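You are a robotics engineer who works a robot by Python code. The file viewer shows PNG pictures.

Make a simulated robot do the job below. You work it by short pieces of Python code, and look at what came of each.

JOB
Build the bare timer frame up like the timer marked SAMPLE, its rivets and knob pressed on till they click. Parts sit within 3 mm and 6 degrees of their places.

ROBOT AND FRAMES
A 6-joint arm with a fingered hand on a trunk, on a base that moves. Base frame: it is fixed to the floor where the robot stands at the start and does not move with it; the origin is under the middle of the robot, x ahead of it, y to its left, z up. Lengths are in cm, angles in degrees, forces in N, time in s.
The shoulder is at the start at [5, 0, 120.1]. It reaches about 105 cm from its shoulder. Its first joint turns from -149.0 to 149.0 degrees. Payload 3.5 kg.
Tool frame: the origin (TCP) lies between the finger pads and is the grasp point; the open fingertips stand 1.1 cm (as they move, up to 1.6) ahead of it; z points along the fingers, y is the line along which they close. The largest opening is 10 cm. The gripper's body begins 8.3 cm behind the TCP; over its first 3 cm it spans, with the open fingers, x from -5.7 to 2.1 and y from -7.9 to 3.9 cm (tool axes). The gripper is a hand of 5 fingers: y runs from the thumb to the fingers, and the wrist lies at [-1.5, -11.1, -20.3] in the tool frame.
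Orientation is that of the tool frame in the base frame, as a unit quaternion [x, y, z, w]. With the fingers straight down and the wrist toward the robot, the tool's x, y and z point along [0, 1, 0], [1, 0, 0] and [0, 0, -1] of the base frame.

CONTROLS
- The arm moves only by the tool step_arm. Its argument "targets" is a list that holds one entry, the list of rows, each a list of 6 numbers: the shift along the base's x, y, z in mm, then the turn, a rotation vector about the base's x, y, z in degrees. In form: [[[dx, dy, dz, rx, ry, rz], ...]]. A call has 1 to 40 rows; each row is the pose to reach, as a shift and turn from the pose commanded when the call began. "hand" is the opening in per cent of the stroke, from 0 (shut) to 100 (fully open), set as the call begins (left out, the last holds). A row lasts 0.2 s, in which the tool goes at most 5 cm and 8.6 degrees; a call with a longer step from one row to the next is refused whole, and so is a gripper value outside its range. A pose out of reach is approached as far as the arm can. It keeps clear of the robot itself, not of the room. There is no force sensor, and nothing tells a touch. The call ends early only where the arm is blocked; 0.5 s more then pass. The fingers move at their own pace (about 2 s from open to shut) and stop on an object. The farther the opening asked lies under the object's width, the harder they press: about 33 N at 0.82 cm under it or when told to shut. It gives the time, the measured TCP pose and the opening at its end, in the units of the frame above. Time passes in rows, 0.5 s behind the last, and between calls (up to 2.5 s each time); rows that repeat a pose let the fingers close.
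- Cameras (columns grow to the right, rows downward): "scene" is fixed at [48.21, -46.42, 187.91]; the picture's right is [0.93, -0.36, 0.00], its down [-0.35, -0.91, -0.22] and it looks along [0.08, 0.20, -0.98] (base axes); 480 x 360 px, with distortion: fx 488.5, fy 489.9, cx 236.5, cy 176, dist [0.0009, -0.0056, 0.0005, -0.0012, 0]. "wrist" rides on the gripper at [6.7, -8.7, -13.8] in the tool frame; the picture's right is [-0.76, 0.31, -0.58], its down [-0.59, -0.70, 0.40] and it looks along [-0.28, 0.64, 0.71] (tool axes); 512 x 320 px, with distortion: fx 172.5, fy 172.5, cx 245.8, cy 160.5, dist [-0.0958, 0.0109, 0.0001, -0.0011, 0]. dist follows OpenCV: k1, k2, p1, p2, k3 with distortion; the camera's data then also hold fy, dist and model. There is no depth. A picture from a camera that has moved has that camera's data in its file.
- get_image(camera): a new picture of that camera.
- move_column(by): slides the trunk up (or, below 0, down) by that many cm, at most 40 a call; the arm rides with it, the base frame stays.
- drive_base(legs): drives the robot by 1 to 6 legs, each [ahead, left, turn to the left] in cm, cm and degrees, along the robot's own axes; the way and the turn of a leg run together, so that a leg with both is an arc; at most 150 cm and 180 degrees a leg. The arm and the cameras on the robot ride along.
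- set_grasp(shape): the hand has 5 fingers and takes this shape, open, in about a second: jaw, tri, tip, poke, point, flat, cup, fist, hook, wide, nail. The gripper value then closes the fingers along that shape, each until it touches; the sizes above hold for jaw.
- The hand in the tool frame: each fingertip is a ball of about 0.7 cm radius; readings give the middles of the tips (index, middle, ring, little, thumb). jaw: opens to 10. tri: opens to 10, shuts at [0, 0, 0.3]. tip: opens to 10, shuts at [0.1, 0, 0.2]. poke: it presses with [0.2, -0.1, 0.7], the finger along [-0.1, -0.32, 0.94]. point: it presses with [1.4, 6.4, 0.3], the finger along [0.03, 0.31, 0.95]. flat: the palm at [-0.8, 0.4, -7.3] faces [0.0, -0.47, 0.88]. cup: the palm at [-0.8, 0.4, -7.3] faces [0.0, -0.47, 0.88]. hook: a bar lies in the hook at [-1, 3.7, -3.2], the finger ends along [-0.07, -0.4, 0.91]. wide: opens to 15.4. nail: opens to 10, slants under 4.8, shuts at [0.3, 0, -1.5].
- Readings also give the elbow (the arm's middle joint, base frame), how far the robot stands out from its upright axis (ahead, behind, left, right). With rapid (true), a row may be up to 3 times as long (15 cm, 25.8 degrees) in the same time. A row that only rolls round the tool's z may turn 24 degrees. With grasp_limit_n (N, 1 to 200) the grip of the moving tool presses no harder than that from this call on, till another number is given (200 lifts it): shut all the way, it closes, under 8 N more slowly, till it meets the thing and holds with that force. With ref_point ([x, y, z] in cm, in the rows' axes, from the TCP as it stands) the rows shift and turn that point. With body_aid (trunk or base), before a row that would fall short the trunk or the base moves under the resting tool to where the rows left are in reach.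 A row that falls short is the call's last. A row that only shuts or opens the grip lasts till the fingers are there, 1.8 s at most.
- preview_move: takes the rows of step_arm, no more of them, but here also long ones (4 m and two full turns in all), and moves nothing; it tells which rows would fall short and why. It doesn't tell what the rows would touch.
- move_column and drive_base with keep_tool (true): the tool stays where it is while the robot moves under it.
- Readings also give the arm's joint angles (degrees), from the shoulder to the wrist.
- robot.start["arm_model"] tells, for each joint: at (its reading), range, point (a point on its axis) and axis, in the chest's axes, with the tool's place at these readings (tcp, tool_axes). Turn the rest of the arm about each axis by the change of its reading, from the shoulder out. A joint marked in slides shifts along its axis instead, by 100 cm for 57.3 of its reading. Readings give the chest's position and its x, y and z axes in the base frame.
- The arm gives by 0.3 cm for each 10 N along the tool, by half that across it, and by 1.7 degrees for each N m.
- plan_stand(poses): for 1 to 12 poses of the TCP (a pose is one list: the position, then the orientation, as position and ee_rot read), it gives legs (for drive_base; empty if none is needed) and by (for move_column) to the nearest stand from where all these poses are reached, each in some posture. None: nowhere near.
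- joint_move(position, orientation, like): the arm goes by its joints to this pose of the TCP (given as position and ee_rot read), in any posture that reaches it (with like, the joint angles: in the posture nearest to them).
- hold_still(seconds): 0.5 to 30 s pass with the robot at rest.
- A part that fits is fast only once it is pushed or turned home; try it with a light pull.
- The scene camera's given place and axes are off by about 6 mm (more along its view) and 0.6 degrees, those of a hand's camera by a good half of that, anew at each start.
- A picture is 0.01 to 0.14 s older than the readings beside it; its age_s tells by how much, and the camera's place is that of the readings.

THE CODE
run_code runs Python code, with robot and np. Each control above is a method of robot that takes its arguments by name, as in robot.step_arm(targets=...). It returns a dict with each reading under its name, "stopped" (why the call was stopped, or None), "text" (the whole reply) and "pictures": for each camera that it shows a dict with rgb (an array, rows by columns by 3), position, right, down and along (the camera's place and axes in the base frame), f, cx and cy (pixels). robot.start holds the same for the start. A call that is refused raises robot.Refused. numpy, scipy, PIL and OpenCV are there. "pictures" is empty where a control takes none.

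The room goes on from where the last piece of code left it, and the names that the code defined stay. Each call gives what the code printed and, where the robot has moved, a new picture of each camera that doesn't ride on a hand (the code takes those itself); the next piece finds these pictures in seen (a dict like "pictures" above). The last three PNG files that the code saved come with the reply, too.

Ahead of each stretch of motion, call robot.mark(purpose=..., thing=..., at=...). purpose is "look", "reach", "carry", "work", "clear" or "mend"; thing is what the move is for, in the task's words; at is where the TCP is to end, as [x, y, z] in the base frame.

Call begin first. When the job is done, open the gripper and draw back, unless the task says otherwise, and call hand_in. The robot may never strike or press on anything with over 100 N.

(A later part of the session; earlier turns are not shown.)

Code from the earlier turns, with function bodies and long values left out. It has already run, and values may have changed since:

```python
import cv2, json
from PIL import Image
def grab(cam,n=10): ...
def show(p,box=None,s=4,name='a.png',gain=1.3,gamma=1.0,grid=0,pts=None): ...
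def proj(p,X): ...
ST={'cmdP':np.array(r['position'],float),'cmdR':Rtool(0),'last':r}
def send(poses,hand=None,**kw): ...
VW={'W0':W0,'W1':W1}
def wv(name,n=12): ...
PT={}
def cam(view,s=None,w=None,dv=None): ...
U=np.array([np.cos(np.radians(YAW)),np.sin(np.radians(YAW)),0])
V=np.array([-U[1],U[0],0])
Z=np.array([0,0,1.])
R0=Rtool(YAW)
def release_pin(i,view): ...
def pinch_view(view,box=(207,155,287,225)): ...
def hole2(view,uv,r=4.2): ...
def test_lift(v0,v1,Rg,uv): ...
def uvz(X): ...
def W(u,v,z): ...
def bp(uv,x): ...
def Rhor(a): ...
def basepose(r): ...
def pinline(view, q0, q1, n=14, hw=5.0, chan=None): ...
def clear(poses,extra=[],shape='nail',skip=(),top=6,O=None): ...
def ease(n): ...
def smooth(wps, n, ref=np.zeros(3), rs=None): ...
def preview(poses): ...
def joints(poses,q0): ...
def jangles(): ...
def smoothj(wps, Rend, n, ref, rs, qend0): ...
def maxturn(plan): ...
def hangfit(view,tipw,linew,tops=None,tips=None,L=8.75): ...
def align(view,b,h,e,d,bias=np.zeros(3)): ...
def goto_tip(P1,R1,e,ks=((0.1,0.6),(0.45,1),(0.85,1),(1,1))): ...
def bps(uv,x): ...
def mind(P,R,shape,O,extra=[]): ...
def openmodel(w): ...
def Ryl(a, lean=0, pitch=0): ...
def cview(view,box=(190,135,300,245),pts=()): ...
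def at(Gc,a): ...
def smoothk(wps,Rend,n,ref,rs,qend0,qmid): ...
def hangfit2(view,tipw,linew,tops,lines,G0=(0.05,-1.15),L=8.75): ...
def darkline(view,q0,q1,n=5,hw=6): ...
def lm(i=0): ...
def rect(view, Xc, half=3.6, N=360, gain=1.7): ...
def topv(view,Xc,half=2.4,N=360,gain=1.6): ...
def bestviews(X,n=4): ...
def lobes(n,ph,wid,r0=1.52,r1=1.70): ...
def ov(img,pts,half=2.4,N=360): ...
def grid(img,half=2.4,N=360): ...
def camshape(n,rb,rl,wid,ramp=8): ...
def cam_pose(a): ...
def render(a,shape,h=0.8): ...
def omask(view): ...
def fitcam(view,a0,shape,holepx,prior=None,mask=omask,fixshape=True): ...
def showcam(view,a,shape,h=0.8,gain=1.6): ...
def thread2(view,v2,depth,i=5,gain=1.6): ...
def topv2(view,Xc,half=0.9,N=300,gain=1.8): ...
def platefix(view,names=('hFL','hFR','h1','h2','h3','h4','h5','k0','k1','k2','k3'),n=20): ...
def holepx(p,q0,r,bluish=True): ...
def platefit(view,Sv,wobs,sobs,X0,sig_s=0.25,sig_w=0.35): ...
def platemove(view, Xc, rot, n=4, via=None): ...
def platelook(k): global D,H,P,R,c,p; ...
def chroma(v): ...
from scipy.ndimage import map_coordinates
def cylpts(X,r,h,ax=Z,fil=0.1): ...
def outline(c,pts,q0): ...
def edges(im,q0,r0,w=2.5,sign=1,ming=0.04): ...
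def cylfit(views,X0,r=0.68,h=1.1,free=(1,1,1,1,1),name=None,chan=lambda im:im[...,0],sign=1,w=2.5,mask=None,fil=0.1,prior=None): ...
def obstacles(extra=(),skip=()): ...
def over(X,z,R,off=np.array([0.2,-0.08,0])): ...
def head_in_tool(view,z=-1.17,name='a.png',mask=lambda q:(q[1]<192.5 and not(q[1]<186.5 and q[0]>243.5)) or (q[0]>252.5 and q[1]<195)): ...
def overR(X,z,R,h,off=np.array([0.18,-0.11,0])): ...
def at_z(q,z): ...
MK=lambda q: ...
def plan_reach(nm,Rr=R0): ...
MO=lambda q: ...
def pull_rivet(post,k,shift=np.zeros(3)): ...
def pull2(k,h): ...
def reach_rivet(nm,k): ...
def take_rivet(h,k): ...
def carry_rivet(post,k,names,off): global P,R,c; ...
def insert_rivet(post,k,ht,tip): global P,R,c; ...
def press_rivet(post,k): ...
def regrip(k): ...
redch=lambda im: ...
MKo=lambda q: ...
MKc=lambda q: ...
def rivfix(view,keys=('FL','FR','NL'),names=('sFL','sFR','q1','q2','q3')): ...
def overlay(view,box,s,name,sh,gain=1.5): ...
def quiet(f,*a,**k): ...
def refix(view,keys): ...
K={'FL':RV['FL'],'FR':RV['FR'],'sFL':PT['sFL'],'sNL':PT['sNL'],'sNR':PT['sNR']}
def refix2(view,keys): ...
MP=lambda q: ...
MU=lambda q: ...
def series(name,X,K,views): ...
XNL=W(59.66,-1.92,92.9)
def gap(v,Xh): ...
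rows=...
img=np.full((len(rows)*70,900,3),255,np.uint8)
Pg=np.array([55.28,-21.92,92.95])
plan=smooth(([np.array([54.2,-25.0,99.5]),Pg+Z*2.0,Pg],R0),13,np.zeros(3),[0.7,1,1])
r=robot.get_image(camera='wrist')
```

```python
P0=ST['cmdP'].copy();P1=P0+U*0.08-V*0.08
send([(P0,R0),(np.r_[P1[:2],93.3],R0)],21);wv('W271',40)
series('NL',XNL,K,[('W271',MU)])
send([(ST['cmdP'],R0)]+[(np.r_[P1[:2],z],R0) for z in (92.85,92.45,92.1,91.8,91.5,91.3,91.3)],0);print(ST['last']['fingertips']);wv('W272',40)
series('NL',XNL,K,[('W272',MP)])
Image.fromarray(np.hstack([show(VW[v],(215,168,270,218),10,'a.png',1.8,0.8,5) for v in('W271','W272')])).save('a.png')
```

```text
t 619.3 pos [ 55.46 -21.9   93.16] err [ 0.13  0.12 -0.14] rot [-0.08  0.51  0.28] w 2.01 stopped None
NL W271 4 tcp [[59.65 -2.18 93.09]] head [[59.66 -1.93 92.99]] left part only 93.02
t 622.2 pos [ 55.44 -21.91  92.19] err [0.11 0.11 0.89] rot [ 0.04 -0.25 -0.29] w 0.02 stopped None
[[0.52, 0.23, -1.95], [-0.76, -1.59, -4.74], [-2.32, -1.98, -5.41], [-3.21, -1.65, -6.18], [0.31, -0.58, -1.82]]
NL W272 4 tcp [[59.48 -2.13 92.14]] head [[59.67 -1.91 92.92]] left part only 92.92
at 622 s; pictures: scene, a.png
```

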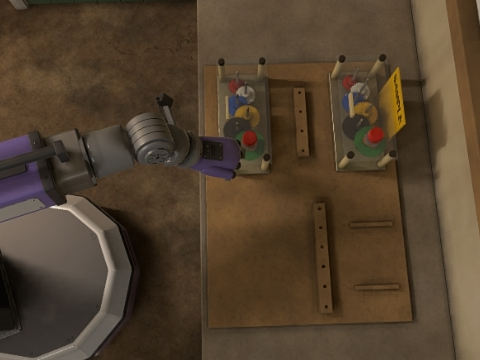

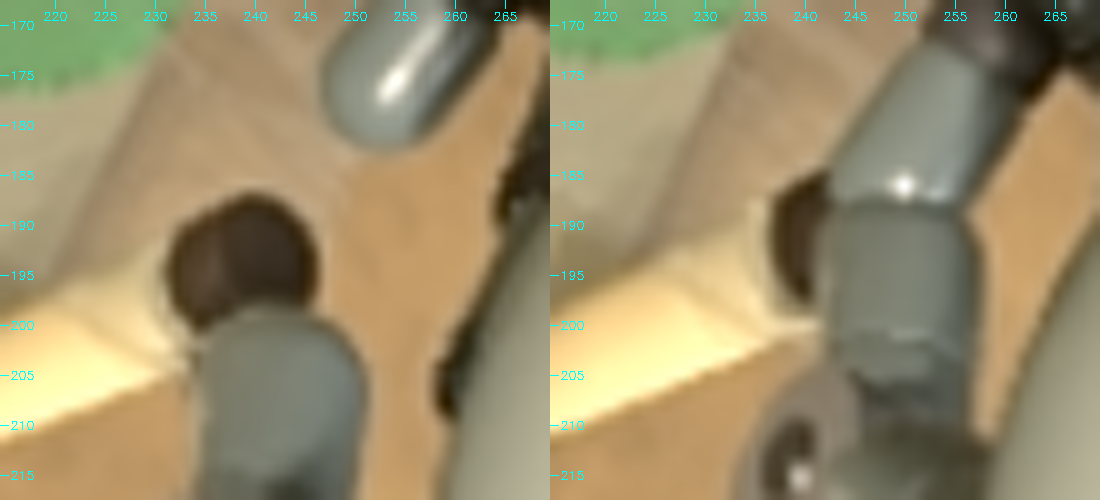

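```python
P0=ST['cmdP'].copy()
send([(np.r_[P0[:2],z],R0) for z in (92.1,92.75)])
send([(np.r_[P0[:2],z],R0) for z in (93.05,93.3,93.3,93.3)],21);wv('W273',40)
series('NL',XNL,K,[('W271',MU),('W273',MU)])
Image.fromarray(np.hstack([show(VW[v],(218,180,254,212),16,'a.png',1.6,0.8,5) for v in('W271','W273')])).save('a.png')
```

```text
t 623.0 pos [ 55.59 -22.    92.41] err [ 0.26  0.02 -0.34] rot [ 0.03  0.16 -0.29] w 0.02 stopped None
t 624.3 pos [ 55.6  -22.03  93.12] err [ 0.27 -0.01 -0.18] rot [ 0.09  0.07 -0.29] w 2.05 stopped None
NL W271 4 tcp [[59.65 -2.18 93.09]] head [[59.66 -1.93 92.99]] left part only 93.02
NL W273 4 tcp [[59.79 -2.24 93.07]] head [[59.66 -1.92 92.97]] left part only 92.96
at 624 s; pictures: scene, a.png
```

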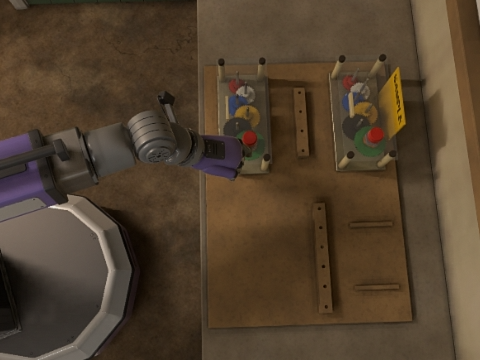

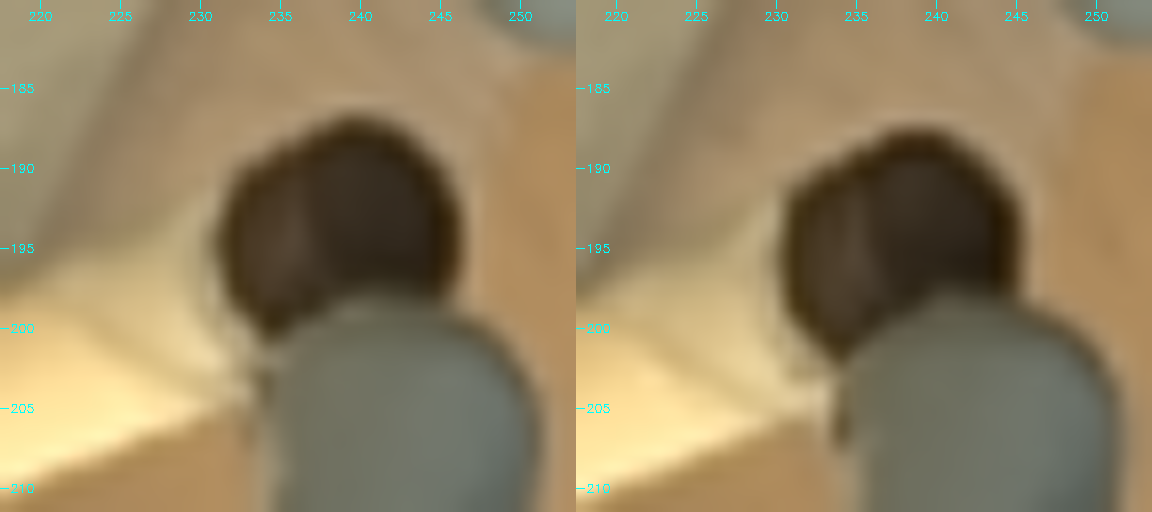

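```python
P0=ST['cmdP'].copy()
plan=smooth(([P0+Z*3.5,np.array([54.2,-26,101.0]),np.array([51.5,-34,105.0])],R0),11,np.zeros(3),[0,0.5,1]);preview(plan)
robot.mark(purpose='clear',thing='timer',at=[float(x) for x in plan[-1][0]])
send(plan,100)
VW['S274']=grab('scene',40);wv('W274',20)
show(VW['S274'],(200,45,410,185),5,'a.png',gain=1.4)
d=np.abs(VW['S274']['rgb']-VW['S268']['rgb']).max(2)
show(np.repeat(d[...,None],3,2),(200,45,410,185),4,'b.png',5)
show(VW['W274'],(0,0,330,230),3,'c.png',gain=1.3)
```

```text
max step 2.72 max turn 0.0
every row is in reach
fingertips at the last pose, as now bent (base frame): [[53.5, -34.3, 106.2], [50.3, -34.5, 108.1], [49.3, -35.7, 108.9], [49.1, -36.6, 109.7], [50.1, -33.2, 106.3]]
t 626.9 pos [ 51.67 -34.01 104.82] err [ 0.17 -0.01 -0.18] rot [ 0.03  0.16 -0.29] w 8.52 stopped None
at 633 s; pictures: scene, a.png, b.png, c.png
```

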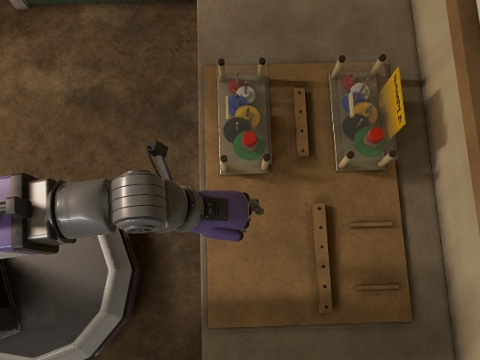

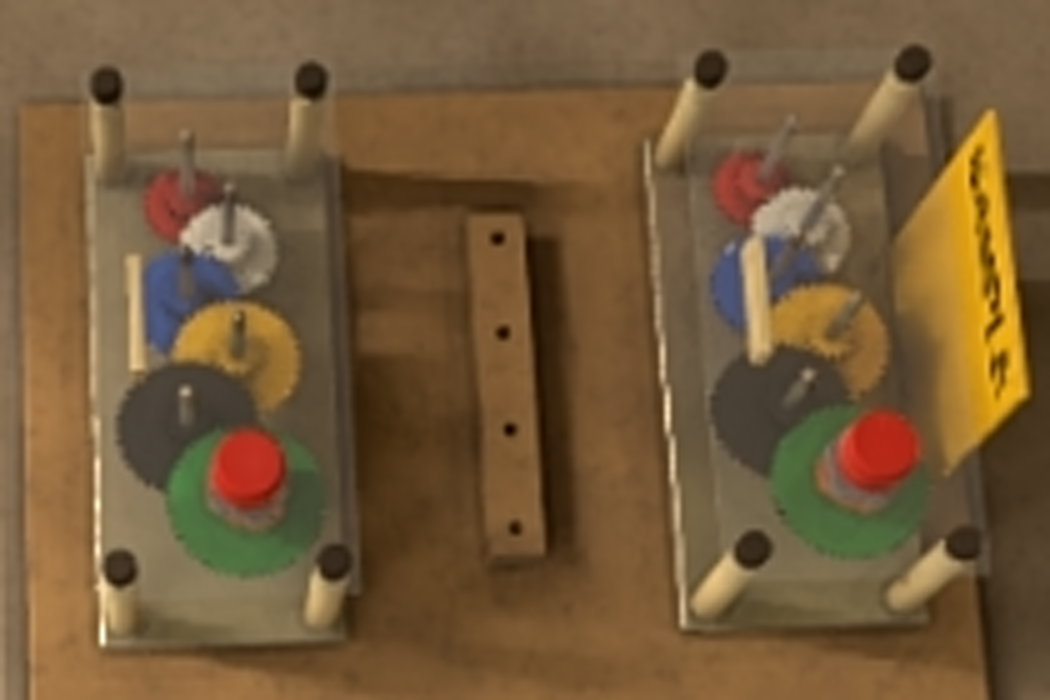

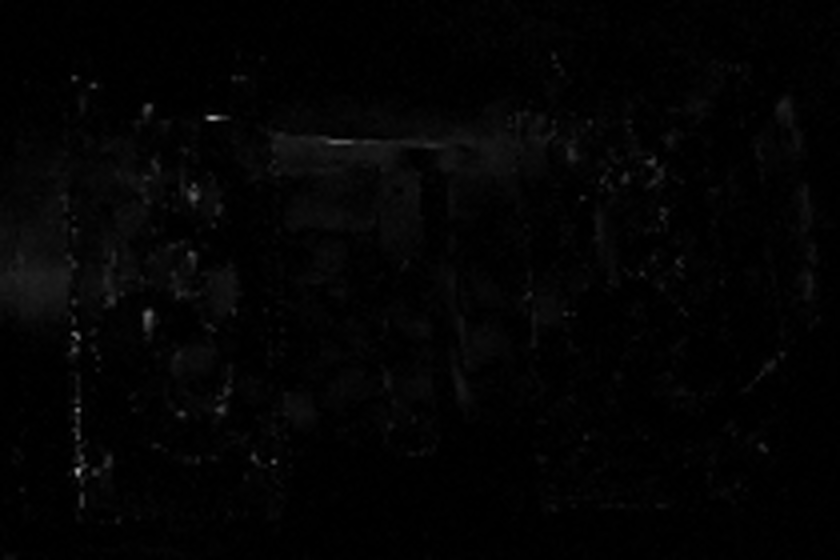

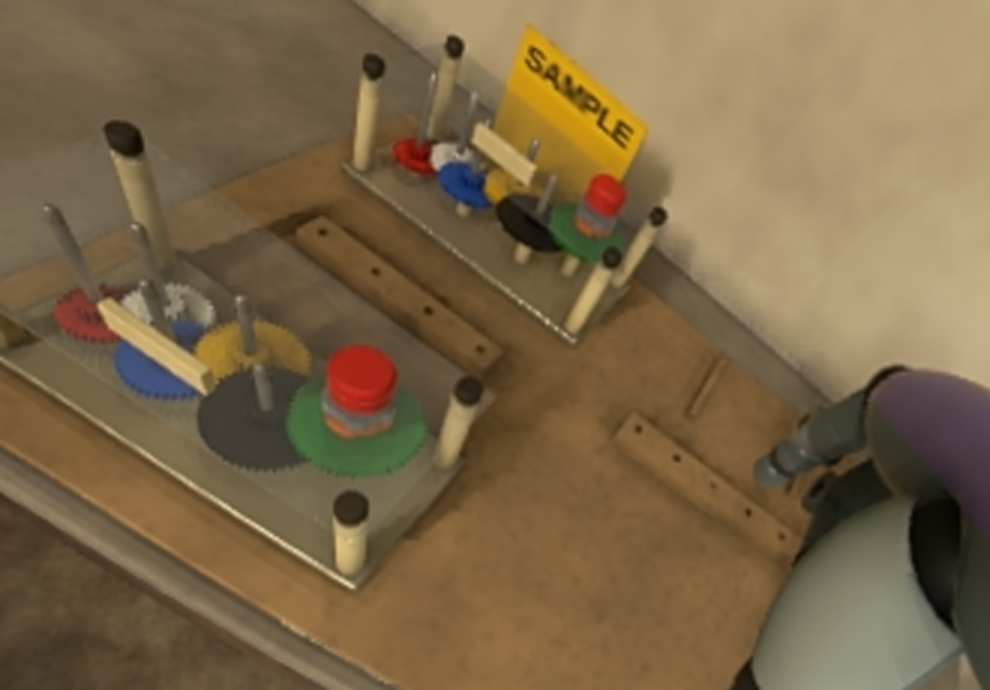

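Request:
hand_in()

```text
Handed in.
```

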